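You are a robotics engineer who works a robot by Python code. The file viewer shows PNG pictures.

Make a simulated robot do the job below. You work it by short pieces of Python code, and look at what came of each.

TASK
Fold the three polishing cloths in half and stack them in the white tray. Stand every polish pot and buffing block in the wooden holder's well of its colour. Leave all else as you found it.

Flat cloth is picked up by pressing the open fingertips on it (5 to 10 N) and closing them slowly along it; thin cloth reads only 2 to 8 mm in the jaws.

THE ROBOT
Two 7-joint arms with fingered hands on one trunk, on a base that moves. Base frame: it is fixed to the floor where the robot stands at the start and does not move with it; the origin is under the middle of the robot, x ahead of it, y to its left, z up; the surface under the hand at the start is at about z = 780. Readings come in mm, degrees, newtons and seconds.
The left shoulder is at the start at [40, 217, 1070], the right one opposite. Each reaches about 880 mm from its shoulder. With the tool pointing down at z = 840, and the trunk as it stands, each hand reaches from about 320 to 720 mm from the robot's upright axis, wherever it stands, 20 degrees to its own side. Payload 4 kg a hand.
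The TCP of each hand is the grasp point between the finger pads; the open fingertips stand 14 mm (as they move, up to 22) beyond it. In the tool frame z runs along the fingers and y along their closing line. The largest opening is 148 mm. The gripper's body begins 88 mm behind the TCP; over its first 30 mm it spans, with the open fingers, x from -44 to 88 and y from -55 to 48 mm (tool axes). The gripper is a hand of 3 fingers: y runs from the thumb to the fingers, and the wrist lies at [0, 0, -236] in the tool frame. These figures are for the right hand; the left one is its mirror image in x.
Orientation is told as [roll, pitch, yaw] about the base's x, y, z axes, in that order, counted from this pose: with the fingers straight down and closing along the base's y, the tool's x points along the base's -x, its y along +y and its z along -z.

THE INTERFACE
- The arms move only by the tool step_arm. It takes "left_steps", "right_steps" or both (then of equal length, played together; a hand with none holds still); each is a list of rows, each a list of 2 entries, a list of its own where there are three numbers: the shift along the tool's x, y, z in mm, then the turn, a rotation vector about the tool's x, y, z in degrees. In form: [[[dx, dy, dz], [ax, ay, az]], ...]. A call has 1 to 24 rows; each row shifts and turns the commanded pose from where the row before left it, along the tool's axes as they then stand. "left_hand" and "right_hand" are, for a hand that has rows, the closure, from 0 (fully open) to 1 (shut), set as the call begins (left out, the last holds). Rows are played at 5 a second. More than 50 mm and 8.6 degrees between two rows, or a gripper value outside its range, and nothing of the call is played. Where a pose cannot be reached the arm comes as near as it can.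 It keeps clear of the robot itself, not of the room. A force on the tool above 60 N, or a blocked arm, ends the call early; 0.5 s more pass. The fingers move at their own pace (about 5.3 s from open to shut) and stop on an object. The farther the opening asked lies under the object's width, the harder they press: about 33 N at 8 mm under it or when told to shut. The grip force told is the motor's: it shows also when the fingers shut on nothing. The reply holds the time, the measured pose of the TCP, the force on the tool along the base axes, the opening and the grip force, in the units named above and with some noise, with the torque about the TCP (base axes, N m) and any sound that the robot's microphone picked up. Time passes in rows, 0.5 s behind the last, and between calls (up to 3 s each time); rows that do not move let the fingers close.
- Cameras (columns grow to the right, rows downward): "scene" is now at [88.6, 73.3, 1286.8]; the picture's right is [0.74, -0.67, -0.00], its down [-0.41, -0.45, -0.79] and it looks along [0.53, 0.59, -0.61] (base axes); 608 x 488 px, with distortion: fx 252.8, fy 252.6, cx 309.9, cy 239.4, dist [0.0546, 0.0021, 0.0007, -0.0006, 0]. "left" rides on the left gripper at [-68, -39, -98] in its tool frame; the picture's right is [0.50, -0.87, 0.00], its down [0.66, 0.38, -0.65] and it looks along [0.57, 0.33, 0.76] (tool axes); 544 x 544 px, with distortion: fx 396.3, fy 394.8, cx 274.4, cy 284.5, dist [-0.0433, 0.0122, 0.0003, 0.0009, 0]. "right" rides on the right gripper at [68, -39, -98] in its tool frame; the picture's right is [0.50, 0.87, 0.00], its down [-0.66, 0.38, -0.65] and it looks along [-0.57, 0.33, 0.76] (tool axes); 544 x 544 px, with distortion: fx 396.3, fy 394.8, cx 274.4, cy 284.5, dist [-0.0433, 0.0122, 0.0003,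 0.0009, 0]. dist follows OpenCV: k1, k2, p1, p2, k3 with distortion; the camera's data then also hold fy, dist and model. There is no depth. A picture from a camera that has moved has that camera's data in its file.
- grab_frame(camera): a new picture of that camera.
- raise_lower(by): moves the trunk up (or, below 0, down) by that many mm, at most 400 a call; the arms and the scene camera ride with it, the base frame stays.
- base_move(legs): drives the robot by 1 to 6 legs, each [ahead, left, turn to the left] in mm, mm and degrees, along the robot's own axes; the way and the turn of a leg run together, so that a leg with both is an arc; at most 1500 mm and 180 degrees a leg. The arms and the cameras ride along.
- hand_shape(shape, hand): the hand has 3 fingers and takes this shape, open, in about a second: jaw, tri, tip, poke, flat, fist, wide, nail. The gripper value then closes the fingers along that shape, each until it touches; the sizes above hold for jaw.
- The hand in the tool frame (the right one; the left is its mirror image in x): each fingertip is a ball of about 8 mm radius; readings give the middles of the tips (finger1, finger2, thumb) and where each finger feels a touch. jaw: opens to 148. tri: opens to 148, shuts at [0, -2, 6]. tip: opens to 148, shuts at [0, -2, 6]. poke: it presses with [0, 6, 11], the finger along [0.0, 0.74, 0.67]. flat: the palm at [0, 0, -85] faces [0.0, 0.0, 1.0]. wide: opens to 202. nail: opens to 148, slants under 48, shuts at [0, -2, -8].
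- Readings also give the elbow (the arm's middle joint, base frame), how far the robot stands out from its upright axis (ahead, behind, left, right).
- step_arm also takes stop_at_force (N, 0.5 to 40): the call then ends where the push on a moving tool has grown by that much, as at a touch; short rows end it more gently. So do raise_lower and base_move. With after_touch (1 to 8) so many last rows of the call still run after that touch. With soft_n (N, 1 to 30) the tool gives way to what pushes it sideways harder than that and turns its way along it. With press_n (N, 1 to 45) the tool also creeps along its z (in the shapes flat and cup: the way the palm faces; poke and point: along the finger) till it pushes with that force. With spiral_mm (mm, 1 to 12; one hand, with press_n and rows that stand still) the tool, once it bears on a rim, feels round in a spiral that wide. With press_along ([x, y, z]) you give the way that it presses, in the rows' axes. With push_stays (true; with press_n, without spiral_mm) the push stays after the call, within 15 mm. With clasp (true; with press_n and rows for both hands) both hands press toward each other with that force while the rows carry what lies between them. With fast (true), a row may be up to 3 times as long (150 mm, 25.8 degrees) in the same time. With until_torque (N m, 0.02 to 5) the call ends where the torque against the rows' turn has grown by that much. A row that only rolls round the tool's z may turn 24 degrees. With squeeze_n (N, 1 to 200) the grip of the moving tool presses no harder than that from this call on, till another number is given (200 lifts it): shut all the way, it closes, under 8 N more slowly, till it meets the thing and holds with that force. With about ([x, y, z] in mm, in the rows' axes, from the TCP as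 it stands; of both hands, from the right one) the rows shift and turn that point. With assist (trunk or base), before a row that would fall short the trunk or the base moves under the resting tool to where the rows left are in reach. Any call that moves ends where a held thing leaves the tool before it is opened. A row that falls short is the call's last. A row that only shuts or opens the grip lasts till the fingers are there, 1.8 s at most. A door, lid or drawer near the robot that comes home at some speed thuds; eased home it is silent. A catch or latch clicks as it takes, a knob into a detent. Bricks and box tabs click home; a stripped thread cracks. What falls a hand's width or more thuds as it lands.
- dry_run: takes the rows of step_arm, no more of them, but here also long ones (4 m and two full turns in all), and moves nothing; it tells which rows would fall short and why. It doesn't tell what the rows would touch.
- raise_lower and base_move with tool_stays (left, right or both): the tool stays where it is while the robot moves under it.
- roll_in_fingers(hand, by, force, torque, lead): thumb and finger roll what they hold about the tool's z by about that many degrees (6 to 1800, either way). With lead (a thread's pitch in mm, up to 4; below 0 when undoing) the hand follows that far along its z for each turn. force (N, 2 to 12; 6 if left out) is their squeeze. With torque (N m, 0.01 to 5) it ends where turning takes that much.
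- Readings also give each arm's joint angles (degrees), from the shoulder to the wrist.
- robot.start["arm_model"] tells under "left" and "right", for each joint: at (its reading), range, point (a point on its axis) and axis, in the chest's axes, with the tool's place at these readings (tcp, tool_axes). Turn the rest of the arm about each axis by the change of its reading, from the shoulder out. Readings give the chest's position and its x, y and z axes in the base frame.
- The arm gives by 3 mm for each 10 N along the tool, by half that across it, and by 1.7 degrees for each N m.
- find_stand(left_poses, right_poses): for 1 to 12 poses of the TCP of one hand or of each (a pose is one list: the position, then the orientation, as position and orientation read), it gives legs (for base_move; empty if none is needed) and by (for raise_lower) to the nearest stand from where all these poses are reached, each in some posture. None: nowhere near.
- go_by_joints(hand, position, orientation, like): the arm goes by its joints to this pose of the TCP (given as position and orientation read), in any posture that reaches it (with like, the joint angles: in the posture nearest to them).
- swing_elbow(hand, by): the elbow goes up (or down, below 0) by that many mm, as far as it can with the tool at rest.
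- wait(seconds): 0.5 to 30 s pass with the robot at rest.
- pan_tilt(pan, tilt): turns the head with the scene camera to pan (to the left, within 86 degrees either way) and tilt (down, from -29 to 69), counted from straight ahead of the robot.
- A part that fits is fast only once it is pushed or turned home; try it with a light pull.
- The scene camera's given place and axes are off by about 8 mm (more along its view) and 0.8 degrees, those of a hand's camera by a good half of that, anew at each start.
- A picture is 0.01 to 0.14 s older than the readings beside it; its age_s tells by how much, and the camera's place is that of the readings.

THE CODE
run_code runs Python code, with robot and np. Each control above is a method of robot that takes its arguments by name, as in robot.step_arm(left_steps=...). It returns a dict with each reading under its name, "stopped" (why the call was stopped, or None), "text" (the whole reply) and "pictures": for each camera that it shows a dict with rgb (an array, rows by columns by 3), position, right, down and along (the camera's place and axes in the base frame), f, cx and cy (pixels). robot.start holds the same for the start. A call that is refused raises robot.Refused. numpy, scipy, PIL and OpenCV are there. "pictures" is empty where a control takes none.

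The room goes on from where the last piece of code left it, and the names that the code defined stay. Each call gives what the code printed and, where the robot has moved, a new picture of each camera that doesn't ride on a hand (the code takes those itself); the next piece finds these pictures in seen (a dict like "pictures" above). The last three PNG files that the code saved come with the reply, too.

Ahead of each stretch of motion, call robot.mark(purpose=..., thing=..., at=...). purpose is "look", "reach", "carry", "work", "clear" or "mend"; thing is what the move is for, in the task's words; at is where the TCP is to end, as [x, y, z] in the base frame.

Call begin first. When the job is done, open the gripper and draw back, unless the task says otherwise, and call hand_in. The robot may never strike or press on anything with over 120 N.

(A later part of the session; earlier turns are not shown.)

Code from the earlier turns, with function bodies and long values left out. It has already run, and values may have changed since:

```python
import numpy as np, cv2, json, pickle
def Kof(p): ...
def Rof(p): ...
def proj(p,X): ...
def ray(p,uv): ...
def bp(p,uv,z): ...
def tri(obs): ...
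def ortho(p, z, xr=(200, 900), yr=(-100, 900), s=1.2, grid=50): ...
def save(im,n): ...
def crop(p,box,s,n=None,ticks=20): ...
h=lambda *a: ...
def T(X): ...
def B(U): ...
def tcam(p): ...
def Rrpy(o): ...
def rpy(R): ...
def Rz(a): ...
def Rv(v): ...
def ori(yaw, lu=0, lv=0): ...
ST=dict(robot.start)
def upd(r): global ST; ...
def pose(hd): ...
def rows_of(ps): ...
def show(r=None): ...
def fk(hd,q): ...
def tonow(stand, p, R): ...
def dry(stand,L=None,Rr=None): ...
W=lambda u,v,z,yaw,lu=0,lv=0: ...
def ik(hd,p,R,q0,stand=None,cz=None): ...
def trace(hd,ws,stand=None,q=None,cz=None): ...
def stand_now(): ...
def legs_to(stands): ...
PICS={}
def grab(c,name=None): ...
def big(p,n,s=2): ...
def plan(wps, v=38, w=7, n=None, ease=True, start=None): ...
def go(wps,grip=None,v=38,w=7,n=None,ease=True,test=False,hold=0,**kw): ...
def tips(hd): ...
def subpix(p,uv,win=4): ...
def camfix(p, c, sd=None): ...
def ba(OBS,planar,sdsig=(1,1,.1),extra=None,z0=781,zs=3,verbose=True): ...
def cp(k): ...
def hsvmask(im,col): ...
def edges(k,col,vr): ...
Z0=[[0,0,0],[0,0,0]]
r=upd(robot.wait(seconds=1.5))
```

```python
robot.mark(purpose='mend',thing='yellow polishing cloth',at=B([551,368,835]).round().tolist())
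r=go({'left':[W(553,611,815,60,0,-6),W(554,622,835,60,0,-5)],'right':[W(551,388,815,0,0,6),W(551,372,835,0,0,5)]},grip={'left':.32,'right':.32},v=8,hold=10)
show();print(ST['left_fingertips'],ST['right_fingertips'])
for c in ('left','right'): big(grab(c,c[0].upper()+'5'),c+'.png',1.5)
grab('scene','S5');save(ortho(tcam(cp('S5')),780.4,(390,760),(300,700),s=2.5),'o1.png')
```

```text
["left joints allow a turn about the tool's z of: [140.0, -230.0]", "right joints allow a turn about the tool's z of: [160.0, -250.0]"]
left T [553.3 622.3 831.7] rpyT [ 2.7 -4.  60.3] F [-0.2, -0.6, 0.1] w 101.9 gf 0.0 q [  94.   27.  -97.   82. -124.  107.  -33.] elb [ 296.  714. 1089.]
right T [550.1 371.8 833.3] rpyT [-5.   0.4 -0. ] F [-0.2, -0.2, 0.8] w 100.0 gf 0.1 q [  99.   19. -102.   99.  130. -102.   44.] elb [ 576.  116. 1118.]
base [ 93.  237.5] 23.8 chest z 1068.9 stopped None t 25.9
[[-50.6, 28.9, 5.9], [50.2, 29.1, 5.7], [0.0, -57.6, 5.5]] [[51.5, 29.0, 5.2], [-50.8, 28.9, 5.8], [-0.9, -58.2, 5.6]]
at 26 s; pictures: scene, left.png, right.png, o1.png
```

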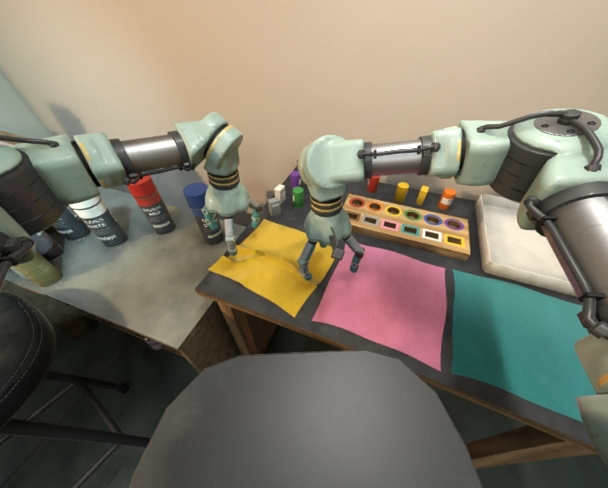

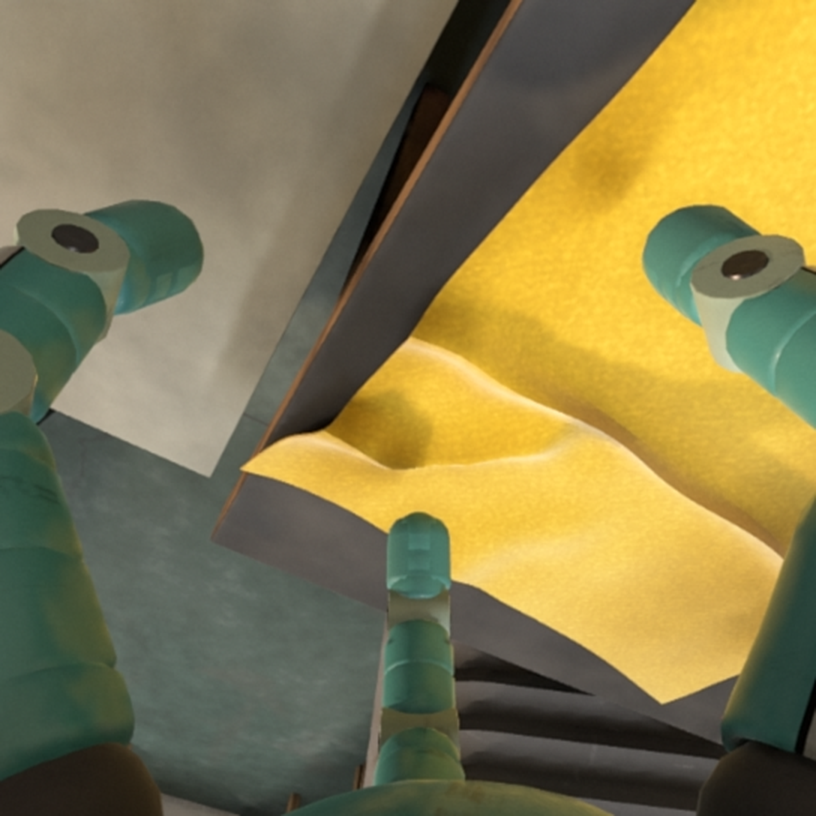

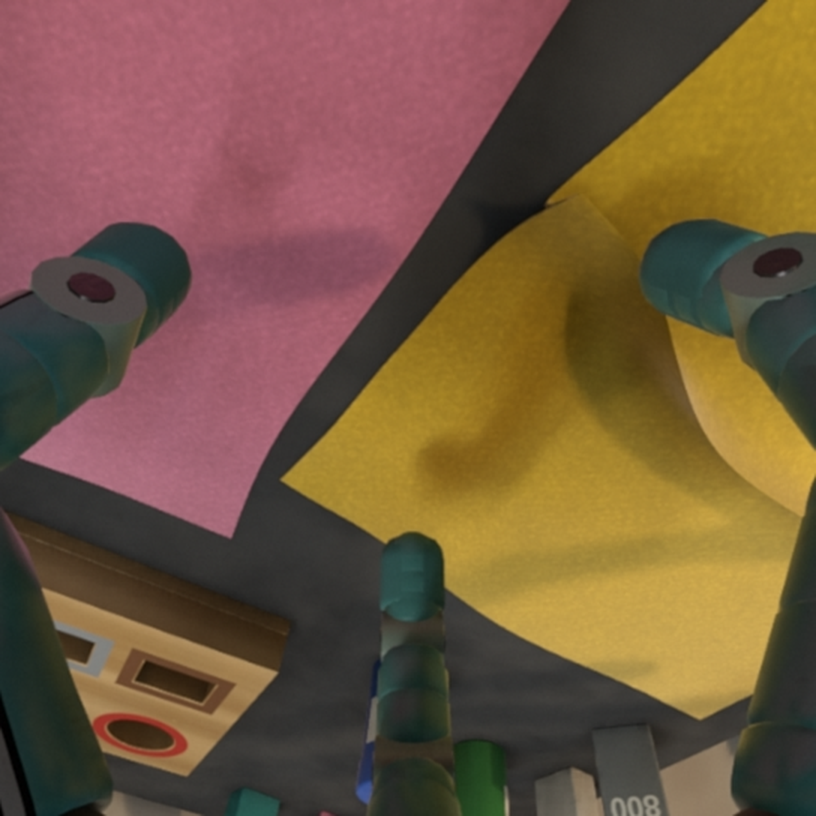

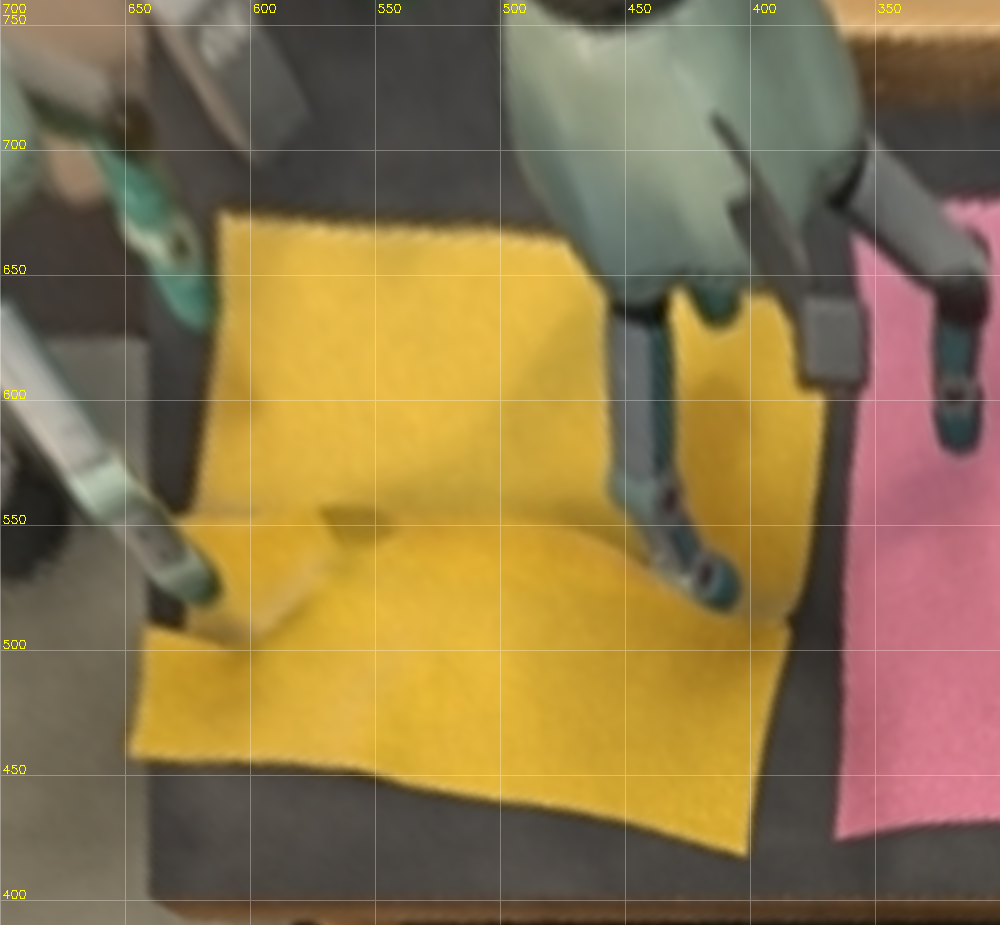

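```python
g=lambda *a:(np.array(a,float)+.5)/1.5-.5
S5,L5,R5=cp('S5'),cp('L5'),cp('R5')
so=lambda u,v:proj(S5,B([u,v,780.4]))[0]
for n,ob in {'nl':[(S5,so(458,648)),(L5,g(242,468))],'wr1':[(S5,so(508,641)),(L5,g(322,431))],'wr2':[(S5,so(553,628)),(L5,g(411,339))],'nr':[(S5,so(418,401)),(L5,g(662,704))],'fl':[(S5,so(675,612)),(R5,g(700,720))],'rr':[(S5,so(512,384)),(R5,g(580,196))]}.items():
    X,e=tri(ob);print(n,T(X),e)
print('fr',T(bp(R5,g(280,480),780.4)))
save(ortho(tcam(L5),780.4,(390,760),(300,700),s=2.5),'o1.png');save(ortho(tcam(R5),780.4,(390,760),(300,700),s=2.5),'o2.png')
crop(PICS['S5'],(190,200,350,330),6,'c1.png');
```

```text
nl [456.1 643.5 784.4] [1.4, 1.4]
wr1 [498.6 628.6 795.7] [1.4, 1.4]
wr2 [542.7 619.8 793.7] [1.1, 1.1]
nr [419.  400.4 780.1] [1.1, 1.1]
fl [676.3 613.2 778.4] [0.5, 0.5]
rr [500.6 381.9 798.9] [1.6, 1.6]
fr [637.3 363.2 780.4]
at 26 s; pictures: o1.png, o2.png, c1.png
```

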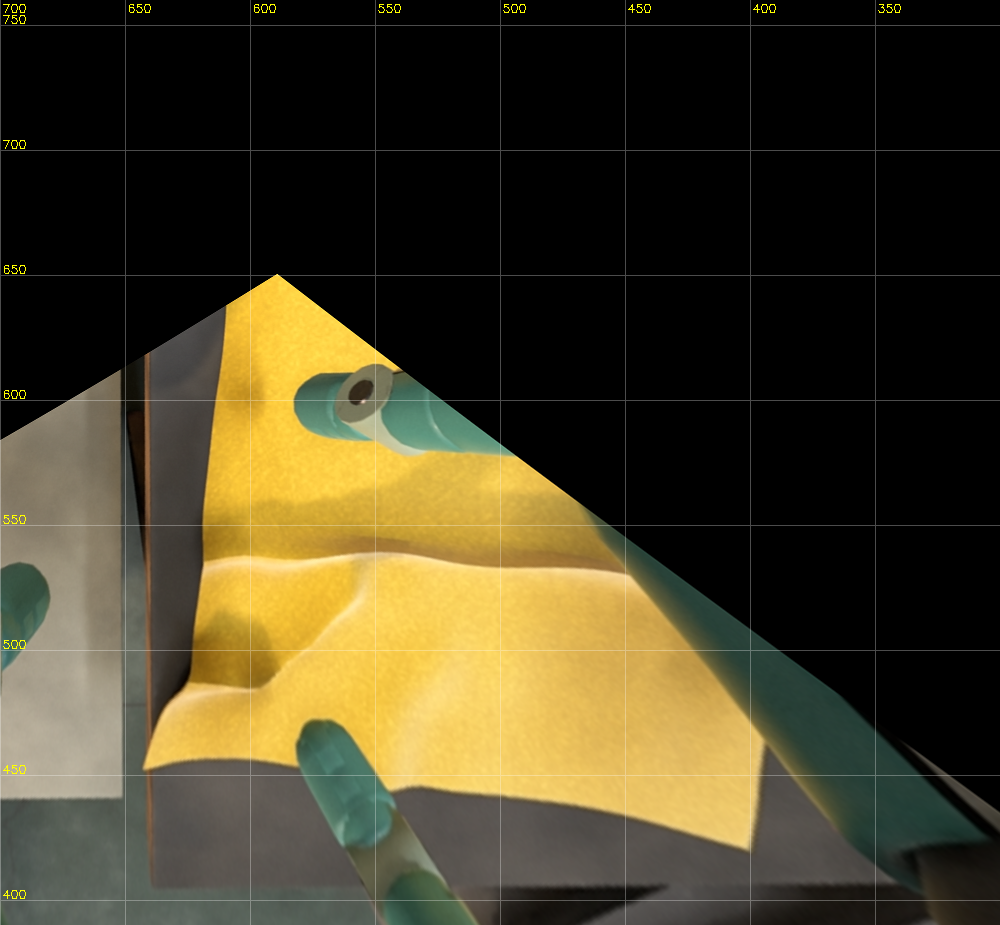

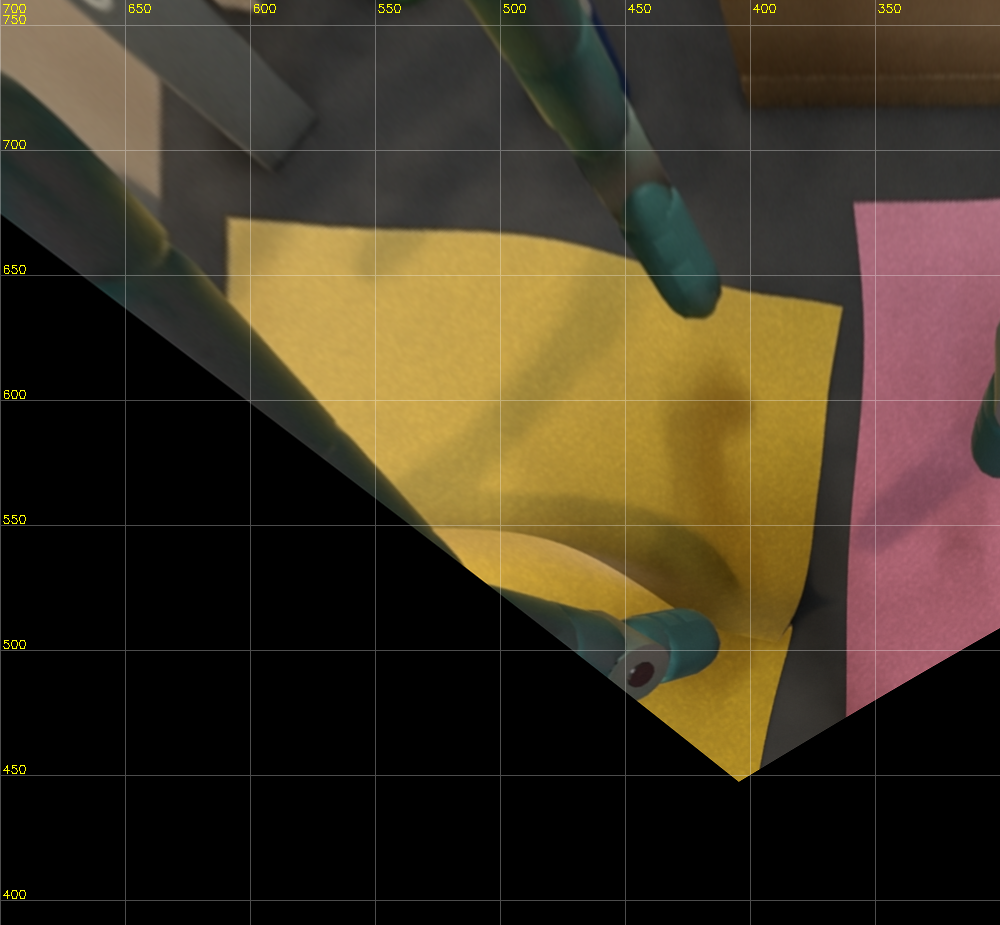

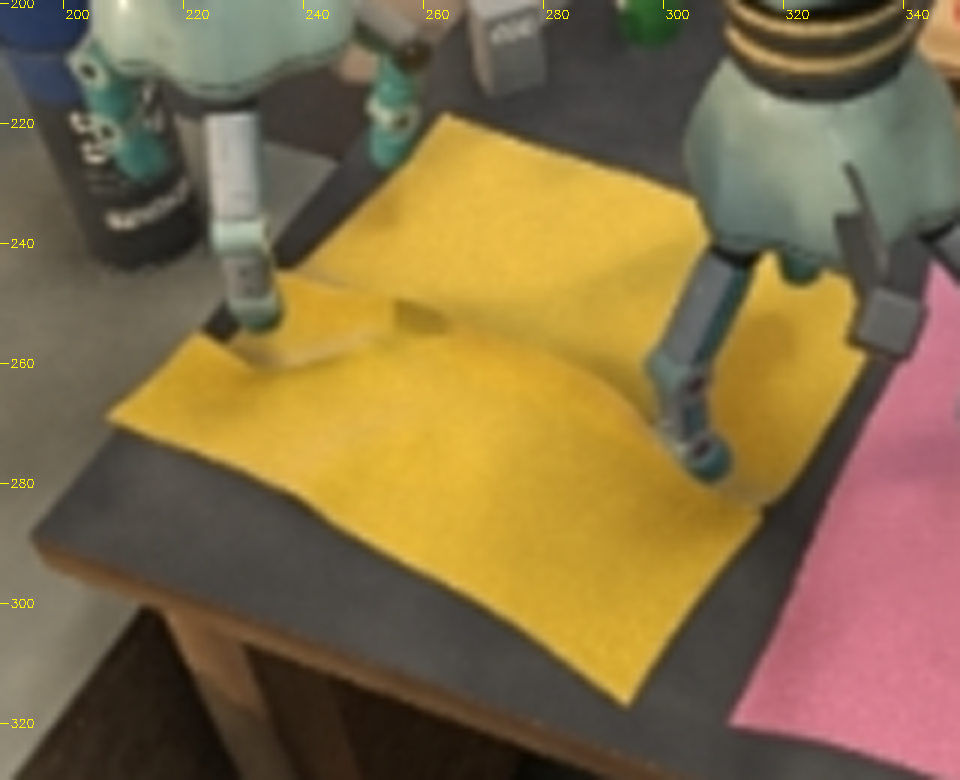

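```python
def oriT(yaw,tilt,base):
    # pinch hand: 'base' is the outward direction turn (deg, table frame); tilt leans the wrist inward
    return None
def PW(hd,u,v,z,rot=0,tilt=5):
    Rb=ori(60,0,-tilt) if hd=='left' else ori(0,0,tilt)
    return B([u,v,z]),Rz(rot)@Rb
INW={'left':np.array([.861,-.508,0]),'right':np.array([0,1.,0])}
def rd(*hs):
    for hd in hs or ('left','right'):
        print(hd,T(pose(hd)[0]),'F',T(ST[hd+'_contact_force']),'tq',np.round(T(ST[hd+'_torque']),2).tolist(),'w',ST[hd+'_grip_width'],'gf',ST[hd+'_grip_force'],'tips',ST[hd+'_fingertips'],'touch',ST.get(hd+'_touch'))
def upd(r):
    for hd in ('left','right'): ST.pop(hd+'_touch',None)
    for k,v in r.items():
        if k!='pictures': ST[k]=v
    return r
def gather(w0,w1,press,extra=2,hands=('left','right')):
    n=max(1,int(round((w0-w1)/28/.2)));d=(w0-w1)/4/n
    a={}
    for hd in hands: a[hd+'_steps']=[[(INW[hd]*d).tolist(),[0,0,0]]]*n+[Z0]*extra;a[hd+'_hand']=float(np.clip(1-w1/148,0,1))
    return upd(robot.step_arm(**a,press_n=press))
robot.mark(purpose='mend',thing='yellow polishing cloth',at=B([529,377,798]).round().tolist())
go({'left':[PW('left',560,628,822,-6.5),PW('left',560,628,803,-6.5)],'right':[PW('right',529,377,822,-9.4),PW('right',529,377,803,-9.4)]},v=15)
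upd(robot.step_arm(left_steps=[Z0]*4,right_steps=[Z0]*4,press_n=9));rd()
grab('left','L6');grab('right','R6')
robot.mark(purpose='work',thing='yellow polishing cloth',at=B([531,387,798]).round().tolist())
gather(101,65,9);rd()
grab('left','L7');grab('right','R7')
save(np.vstack([np.hstack([PICS['L6']['rgb'],PICS['R6']['rgb']]),np.hstack([PICS['L7']['rgb'],PICS['R7']['rgb']])]),'m.png')
crop(grab('scene','S7'),(190,200,350,330),6,'c1.png');
```

```text
["left joints allow a turn about the tool's z of: [140.0, -230.0]", "right joints allow a turn about the tool's z of: [150.0, -260.0]"]
left [559.8 628.5 797.8] F [-0.2 -0.1  8.3] tq [-0.15, 0.07, 0.06] w 100.5 gf 0.1 tips [[-50.6, 28.9, 5.9], [50.9, 30.1, 5.2], [0.0, -57.3, 5.1]] touch [None, [55.0, 27.5, 13.8], None]
right [528.9 376.4 797.5] F [-0.7  1.1  9.2] tq [0.03, -0.02, 0.04] w 100.5 gf 0.1 tips [[51.5, 29.0, 5.2], [-50.8, 28.9, 5.8], [-0.3, -58.6, 5.1]] touch [None, [-50.0, 35.7, 15.1], None]
left [559.2 622.3 797.6] F [-0.   2.5  9.4] tq [-0.14, -0.03, -0.01] w 66.6 gf 0.1 tips [[-39.0, 22.2, 6.4], [34.0, 20.1, 5.4], [0.2, -38.8, 6.7]] touch [None, [36.4, 15.2, 15.1], None]
right [531.5 384.  796.7] F [-0.1  0.3  0.2] tq [-0.05, -0.01, -0.01] w 43.1 gf 24.9 tips [[12.6, 7.6, -4.7], [-9.6, 4.9, -6.3], [0.6, -12.9, -4.1]] touch None
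at 31 s; pictures: scene, m.png, c1.png
```

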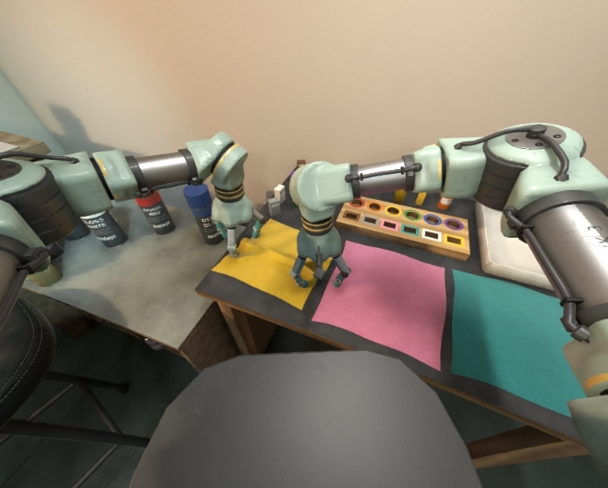

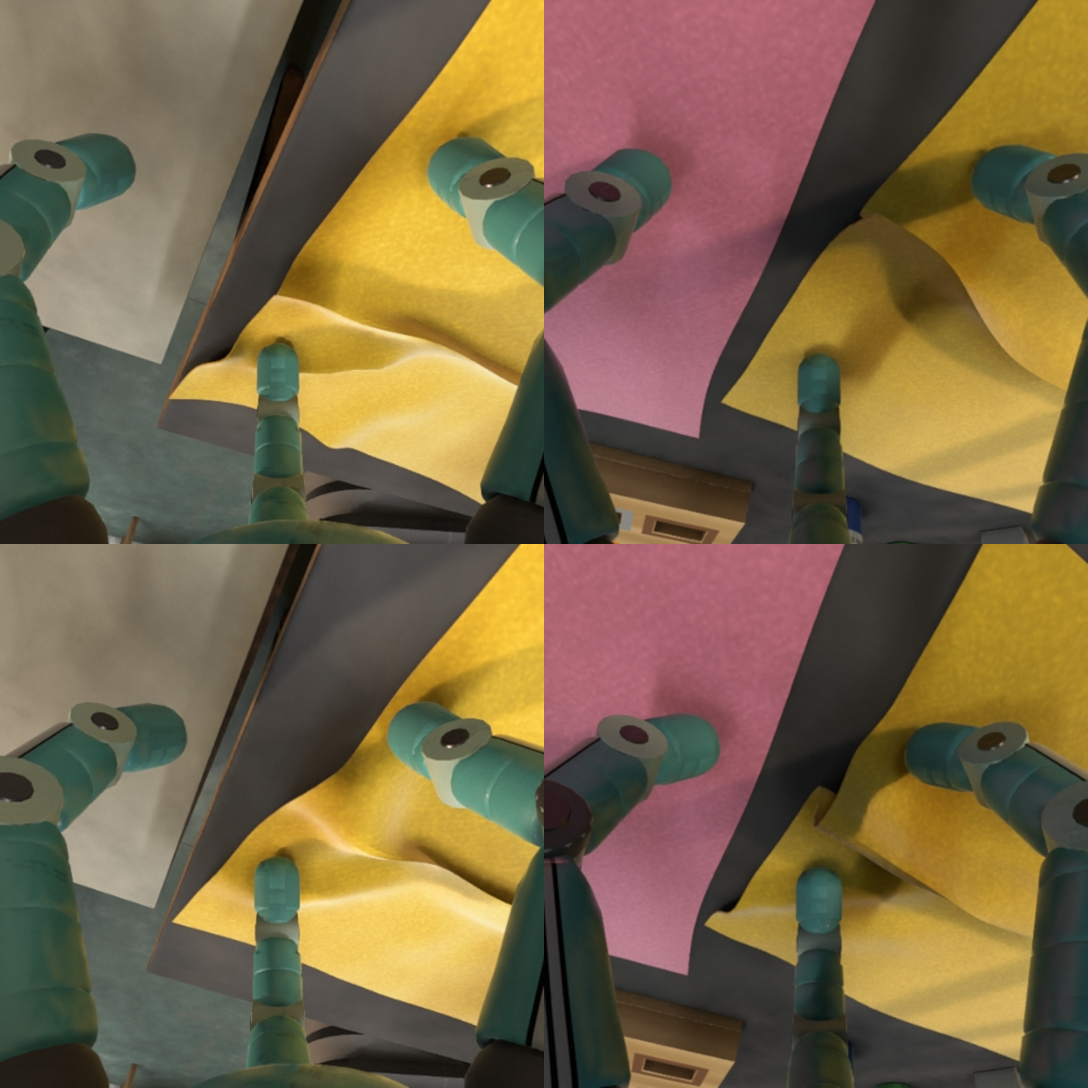

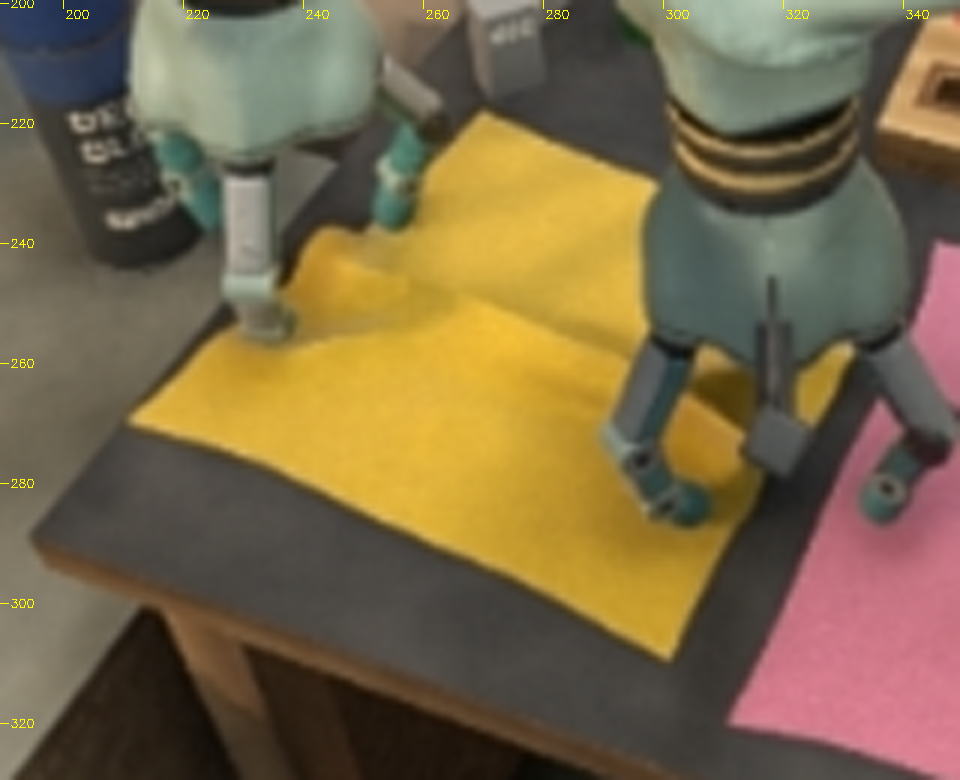

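```python
upd(robot.wait(seconds=.5));rd();print(tips('left'),tips('right'))
crop(grab('left','L8'),(130,120,544,470),2.6,'c1.png');crop(grab('right','R8'),(130,120,544,470),2.6,'c2.png')
grab('scene','S8');save(ortho(tcam(cp('S8')),780.4,(390,760),(300,700),s=2.5),'o1.png')
```

```text
left [560.8 621.5 798. ] F [ 3.4  2.  10.9] tq [-0.15, 0.21, -0.06] w 64.7 gf 0.0 tips [[-36.6, 20.9, 5.8], [34.0, 21.8, 5.7], [0.9, -40.1, 6.7]] touch [None, [36.8, 17.0, 15.0], None]
right [532.1 383.3 797.6] F [ 1.2 -0.   2.2] tq [-0.05, -0.02, 0.0] w 66.1 gf 0.1 tips [[36.6, 20.7, 6.5], [-36.1, 20.3, 6.5], [-0.6, -40.7, 7.1]] touch None
[[565.9 663.6 795.8]
 [523.  607.8 790.8]
 [592.4 597.4 789.5]] [[499.1 408.8 789.4]
 [570.8 397.2 789.7]
 [526.3 342.5 793.7]]
at 32 s; pictures: scene, c1.png, c2.png, o1.png
```

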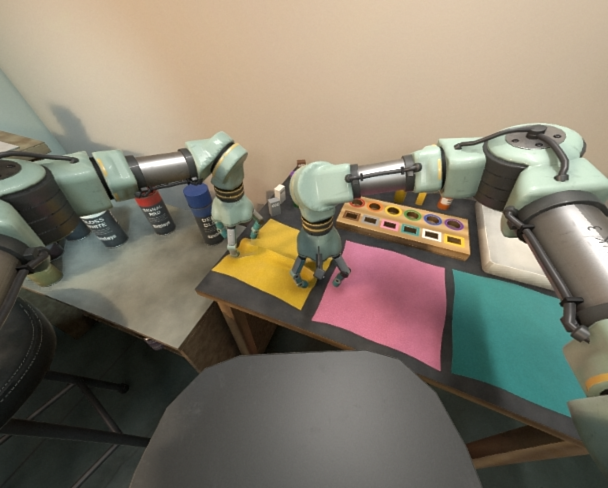

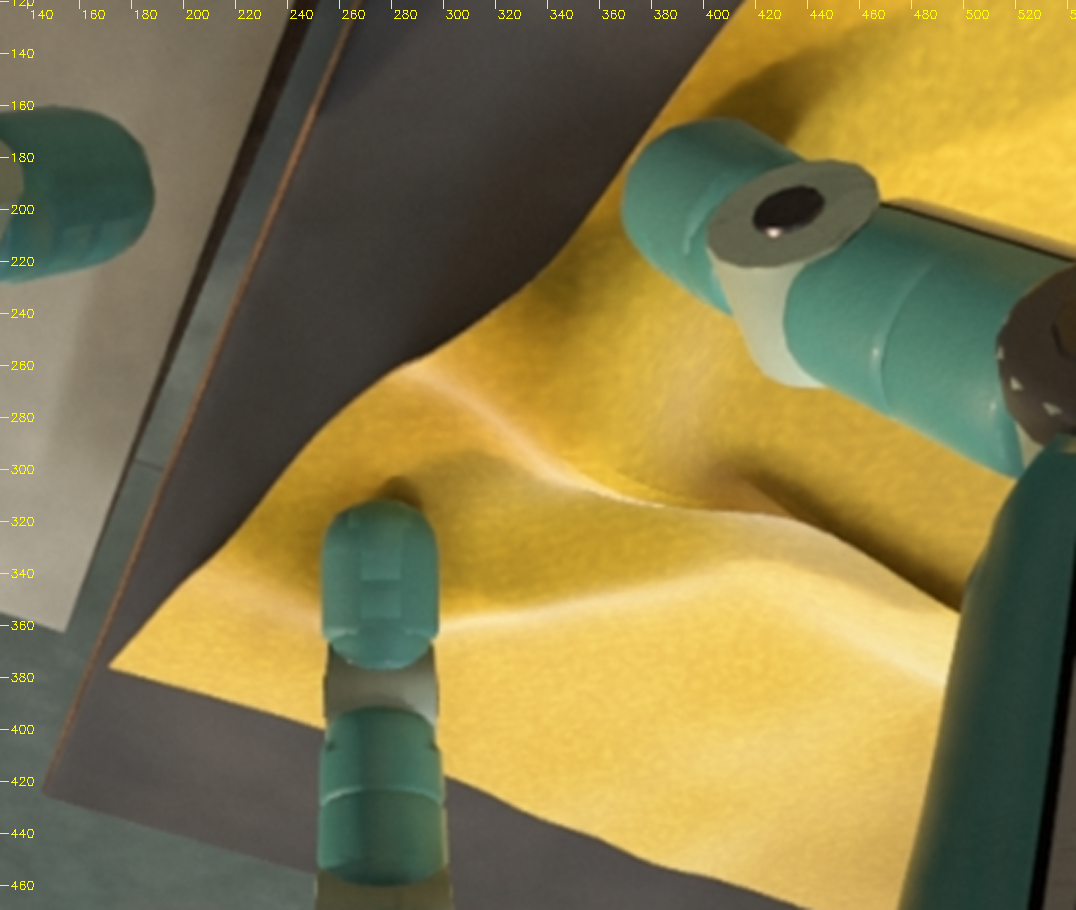

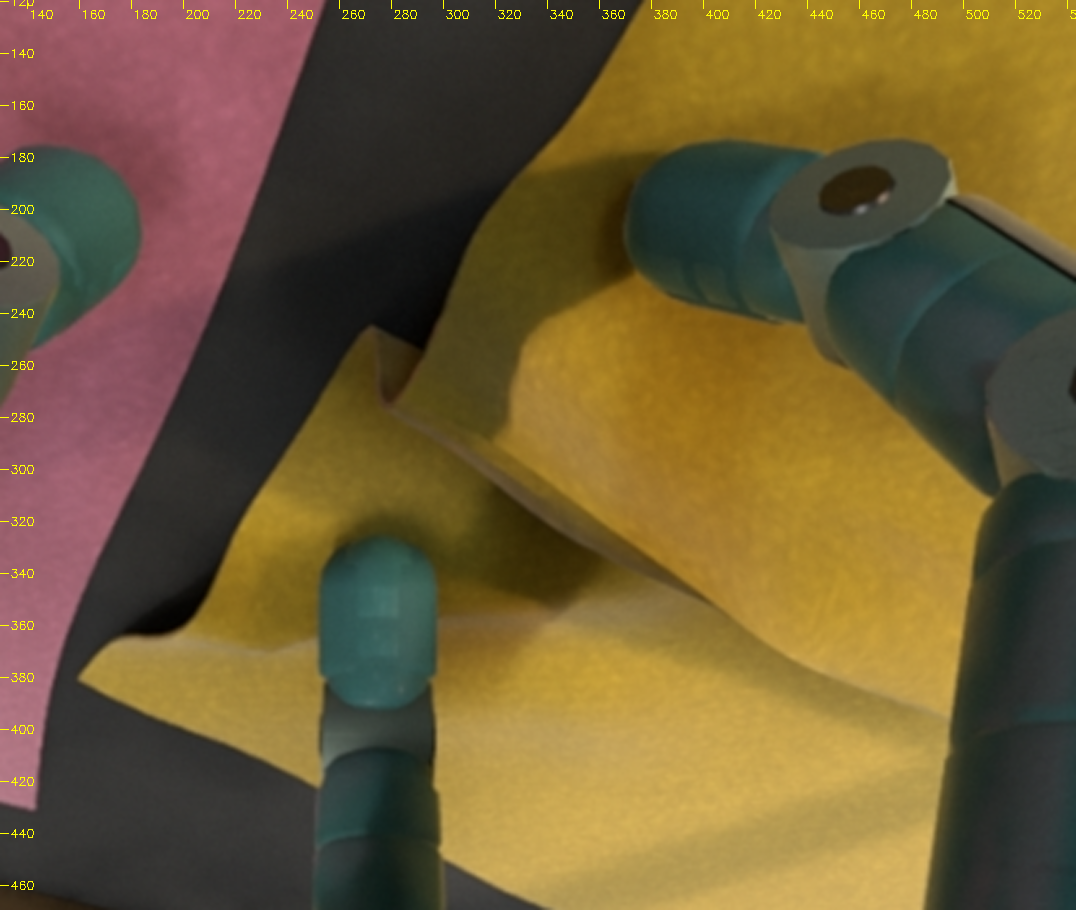

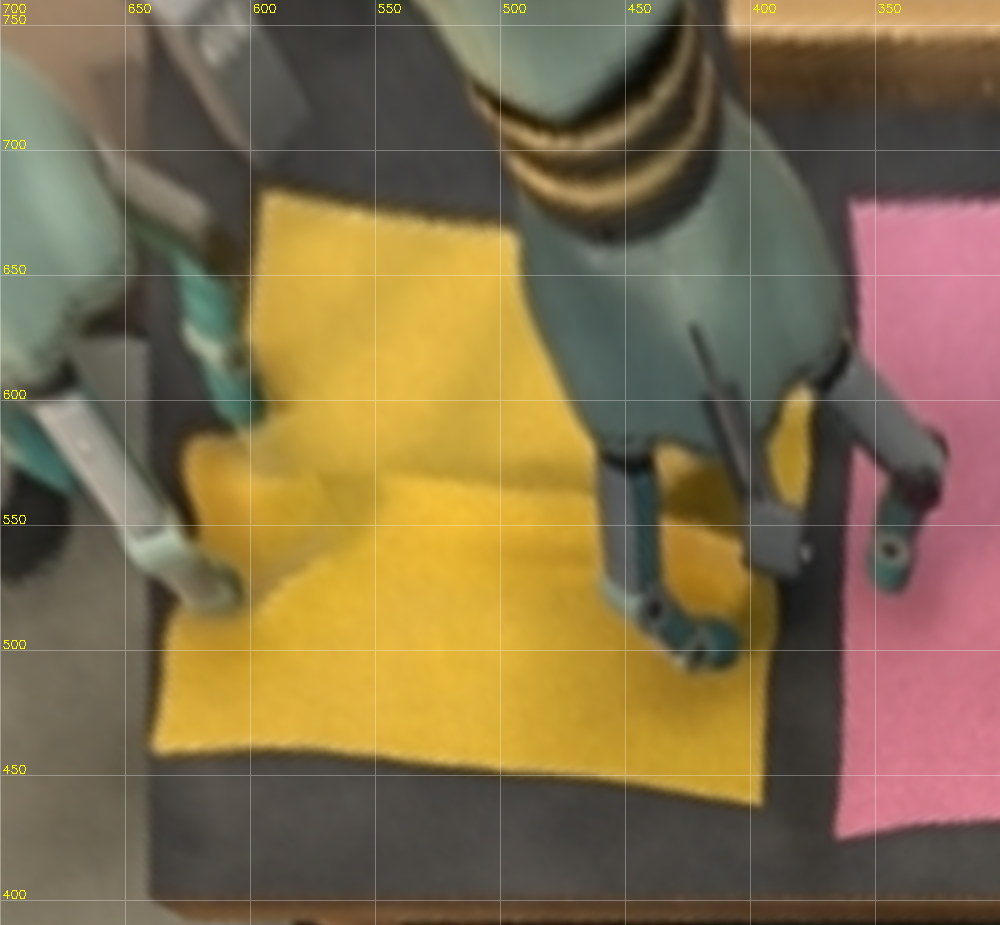

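```python
S8,L8,R8=cp('S8'),cp('L8'),cp('R8')
so=lambda u,v:proj(S8,B([u,v,780.4]))[0]
for n,ob in {'lcrest':[(S8,so(584,624)),(L8,(285,262))],'lmid':[(S8,so(570,548)),(L8,(420,318))],'rcrest':[(S8,so(540,400)),(R8,(279,275))],'nl':[(S8,so(459,639)),(L8,(171,376))]}.items():
    X,e=tri(ob);print(n,T(X),e)
for z in (781,790,800,810): print(z,T(bp(R8,[(279,275),(272,246),(320,190),(210,350),(160,381),(400,350)],z))[:,:2].ravel())
for z in (781,790,800,810): print(z,T(bp(L8,[(285,262),(345,218),(400,140),(225,320),(345,303),(420,318)],z))[:,:2].ravel())
crop(PICS['S8'],(280,240,350,310),14,'c1.png',10);crop(PICS['S8'],(200,205,280,275),13,'c2.png',10);
```

```text
lcrest [565.8 615.1 800.6] [5.3, 5.3]
lmid [558.1 551.  786.9] [9.3, 9.3]
rcrest [ 235.9  296.7 1205.7] [3.9, 3.9]
nl [458.8 637.5 780.9] [1.0, 1.0]
781 [542.5 388.4 531.6 381.4 505.9 387.8 593.8 375.8 626.6 359.3 558.6 449.8]
790 [535.9 386.4 525.9 380.  502.2 385.8 583.3 374.8 613.6 359.5 550.8 443. ]
800 [528.6 384.1 519.5 378.3 498.  383.6 571.6 373.6 599.  359.8 542.1 435.5]
810 [521.3 381.9 513.2 376.7 493.9 381.4 559.9 372.5 584.5 360.  533.4 428. ]
781 [549.3 614.6 575.2 604.  605.2 602.6 510.  625.  541.8 585.  548.6 554.3]
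790 [555.4 616.8 579.3 607.  607.1 605.6 519.  626.4 548.4 589.4 554.7 561. ]
800 [562.1 619.2 583.9 610.3 609.2 609.  529.  627.9 555.8 594.2 561.5 568.4]
810 [568.9 621.6 588.5 613.5 611.3 612.4 539.1 629.4 563.2 599.1 568.3 575.8]
at 32 s; pictures: c1.png, c2.png
```

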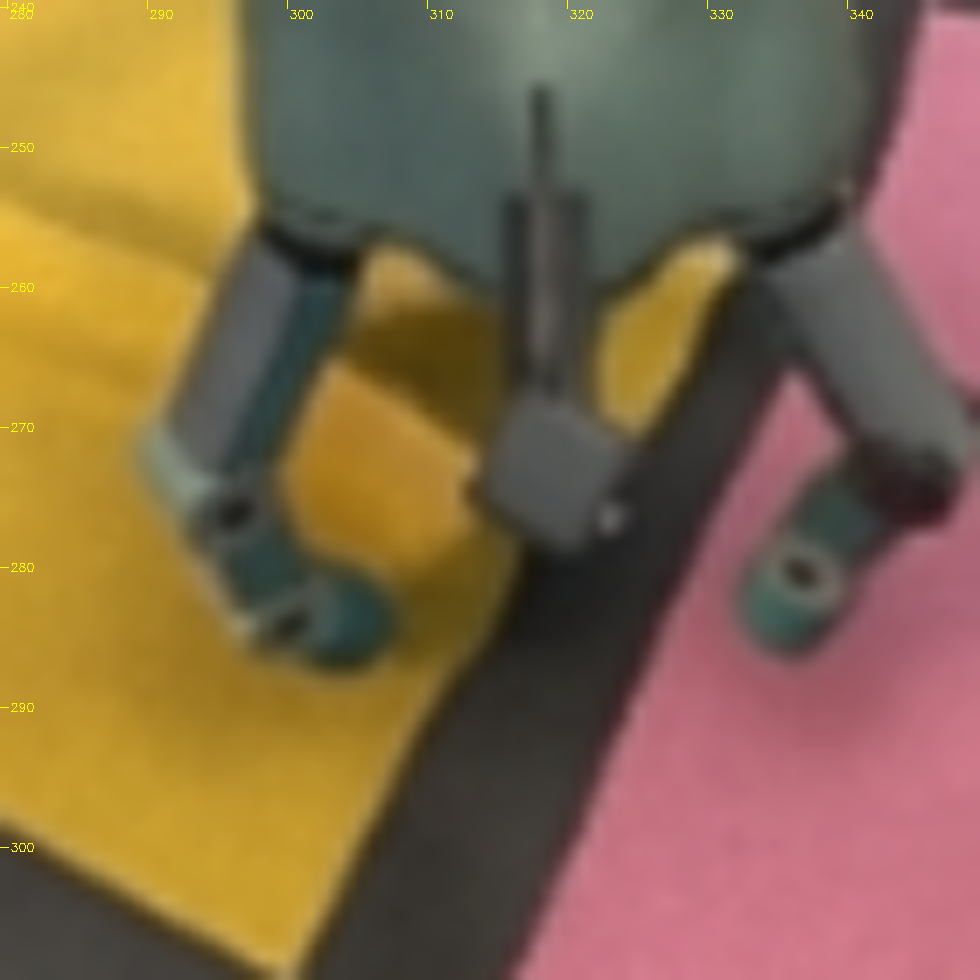

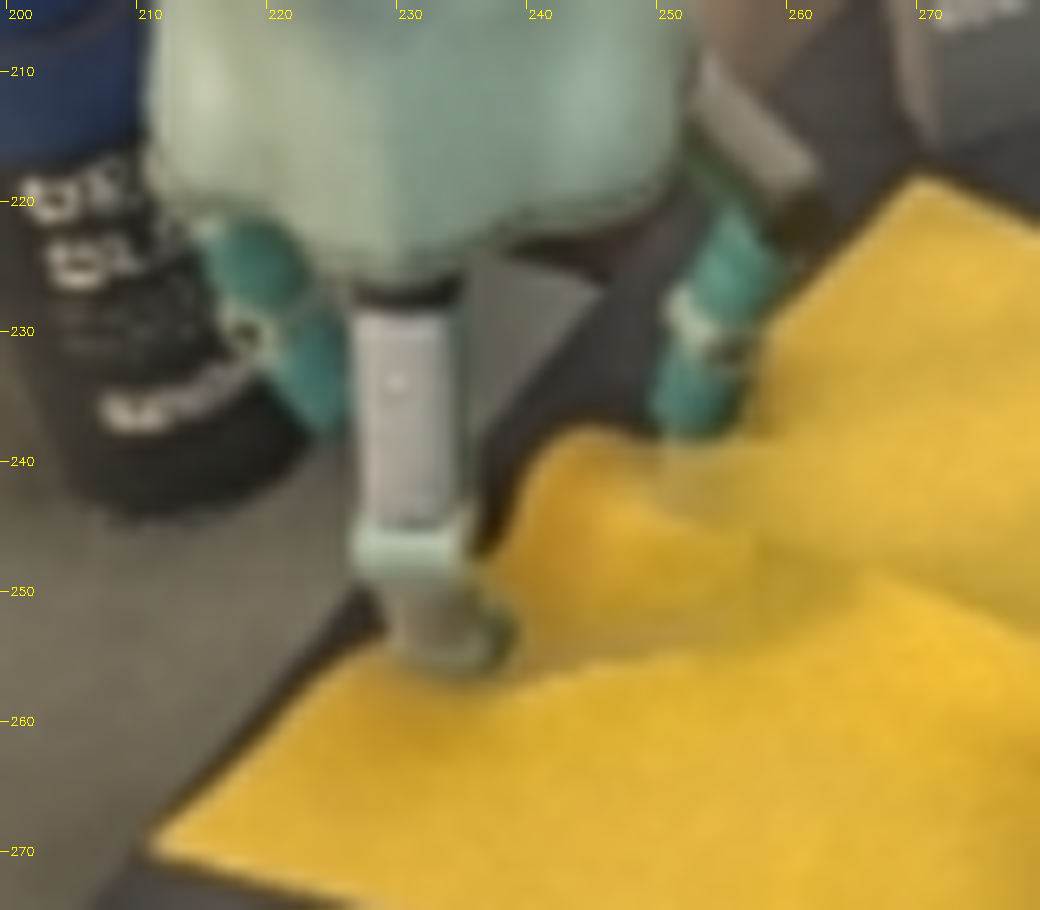

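```python
def cmdpose(hd):
    p,R=pose(hd);F=np.array(ST[hd+'_contact_force'],float)
    if np.linalg.norm(F)<2: return p,R
    f=R.T@F;return p-R@(f*[.15,.15,.3]),R
_plan=plan
def plan(wps,v=38,w=7,n=None,ease=True,start=None): return _plan(wps,v,w,n,ease,{hd:cmdpose(hd) for hd in wps})
robot.mark(purpose='mend',thing='yellow polishing cloth',at=B([559,600,799]).round().tolist())
go({'left':[PW('left',561,620,800,-6.5,3.5),PW('left',560,601,799,-6.5,2)]},grip={'left':1-36/148},n=7,hold=1,squeeze_n=10)
rd();print(tips('left'))
crop(grab('left','L9'),(130,120,544,470),2.6,'c1.png');crop(grab('scene','S9'),(190,200,350,330),6,'c2.png');
```

```text
STOPPED stopped in row 5 (left hand): the held thing left the tool; the commanded pose is now the measured one
["left joints allow a turn about the tool's z of: [140.0, -230.0]", 'stopped in row 5 (left hand): the held thing left the tool; the commanded pose is now the measured one']
left [559.3 611.4 797.7] F [0.2 0.3 0.3] tq [-0.06, 0.04, -0.01] w 35.8 gf 0.0 tips [[-21.1, 12.2, 4.7], [22.5, 11.6, 5.7], [-0.1, -25.0, 6.3]] touch None
right [531.5 383.7 797.5] F [ 0.2 -0.1  2.7] tq [0.0, 0.09, 0.01] w 65.5 gf 0.1 tips [[35.1, 20.2, 6.1], [-35.2, 20.2, 5.2], [-0.6, -40.7, 7.1]] touch None
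[[561.9 635.8 794.1]
 [536.6 600.4 791.4]
 [579.5 597.  790.8]]
at 33 s; pictures: scene, c1.png, c2.png
```

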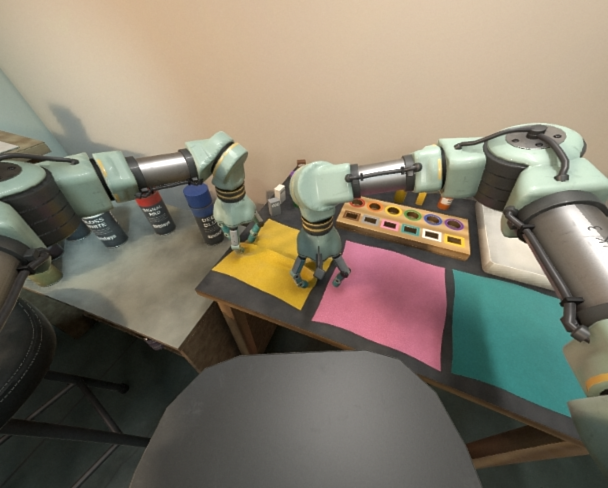

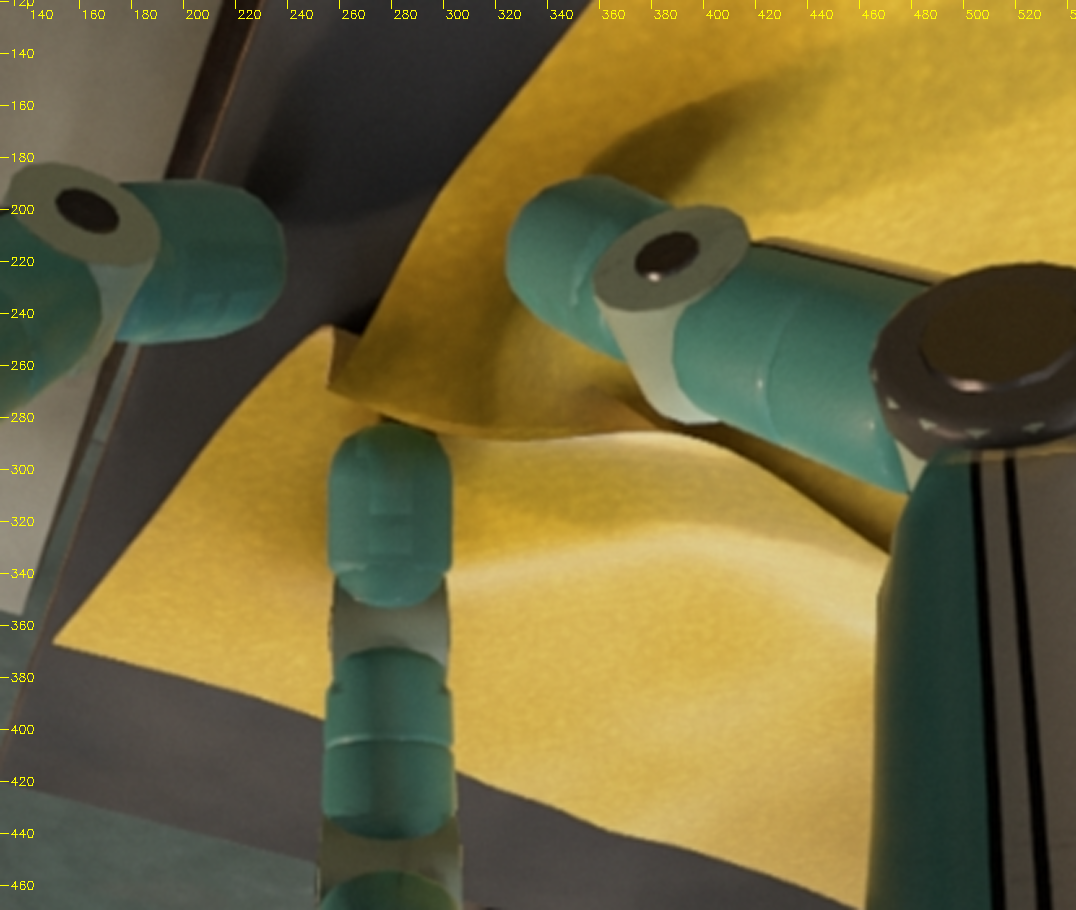

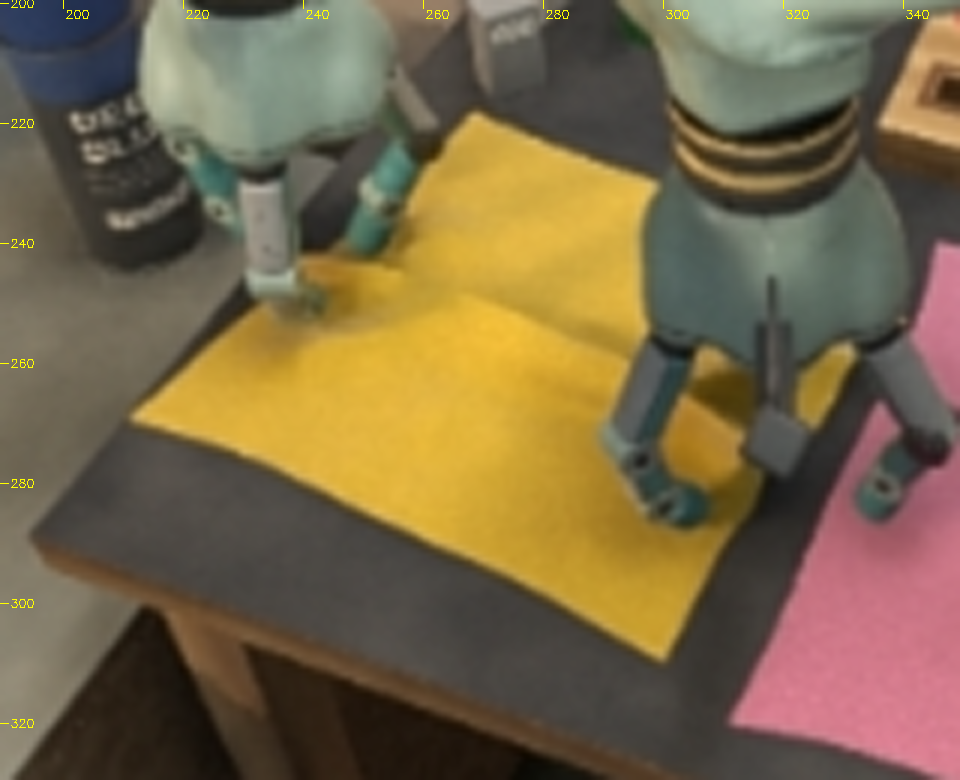

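```python
robot.mark(purpose='mend',thing='yellow polishing cloth',at=B([557,603,798]).round().tolist())
go({'left':[PW('left',557,603,797.8,-6.5,.5)]},grip={'left':1},n=3,hold=8,squeeze_n=12)
rd();print(tips('left'))
crop(grab('left','L10'),(130,120,544,470),2.6,'c1.png');crop(grab('scene','S10'),(190,200,350,330),6,'c2.png');
```

```text
["left joints allow a turn about the tool's z of: [140.0, -230.0]"]
left [556.9 603.8 799.2] F [-1.   1.3  3.7] tq [-0.01, 0.0, 0.0] w 0.0 gf 11.3 tips [[-8.7, 3.1, 5.7], [8.6, 3.8, 8.3], [-0.4, -6.3, 7.0]] touch None
right [531.2 383.6 797.6] F [-0.   0.3  1.2] tq [-0.06, 0.05, -0.01] w 65.2 gf 0.0 tips [[35.1, 20.2, 6.1], [-35.2, 20.2, 5.2], [-0.6, -40.7, 7.1]] touch None
[[559.5 612.7 793.6]
 [548.7 599.2 790.8]
 [562.2 600.5 792.2]]
at 36 s; pictures: scene, c1.png, c2.png
```

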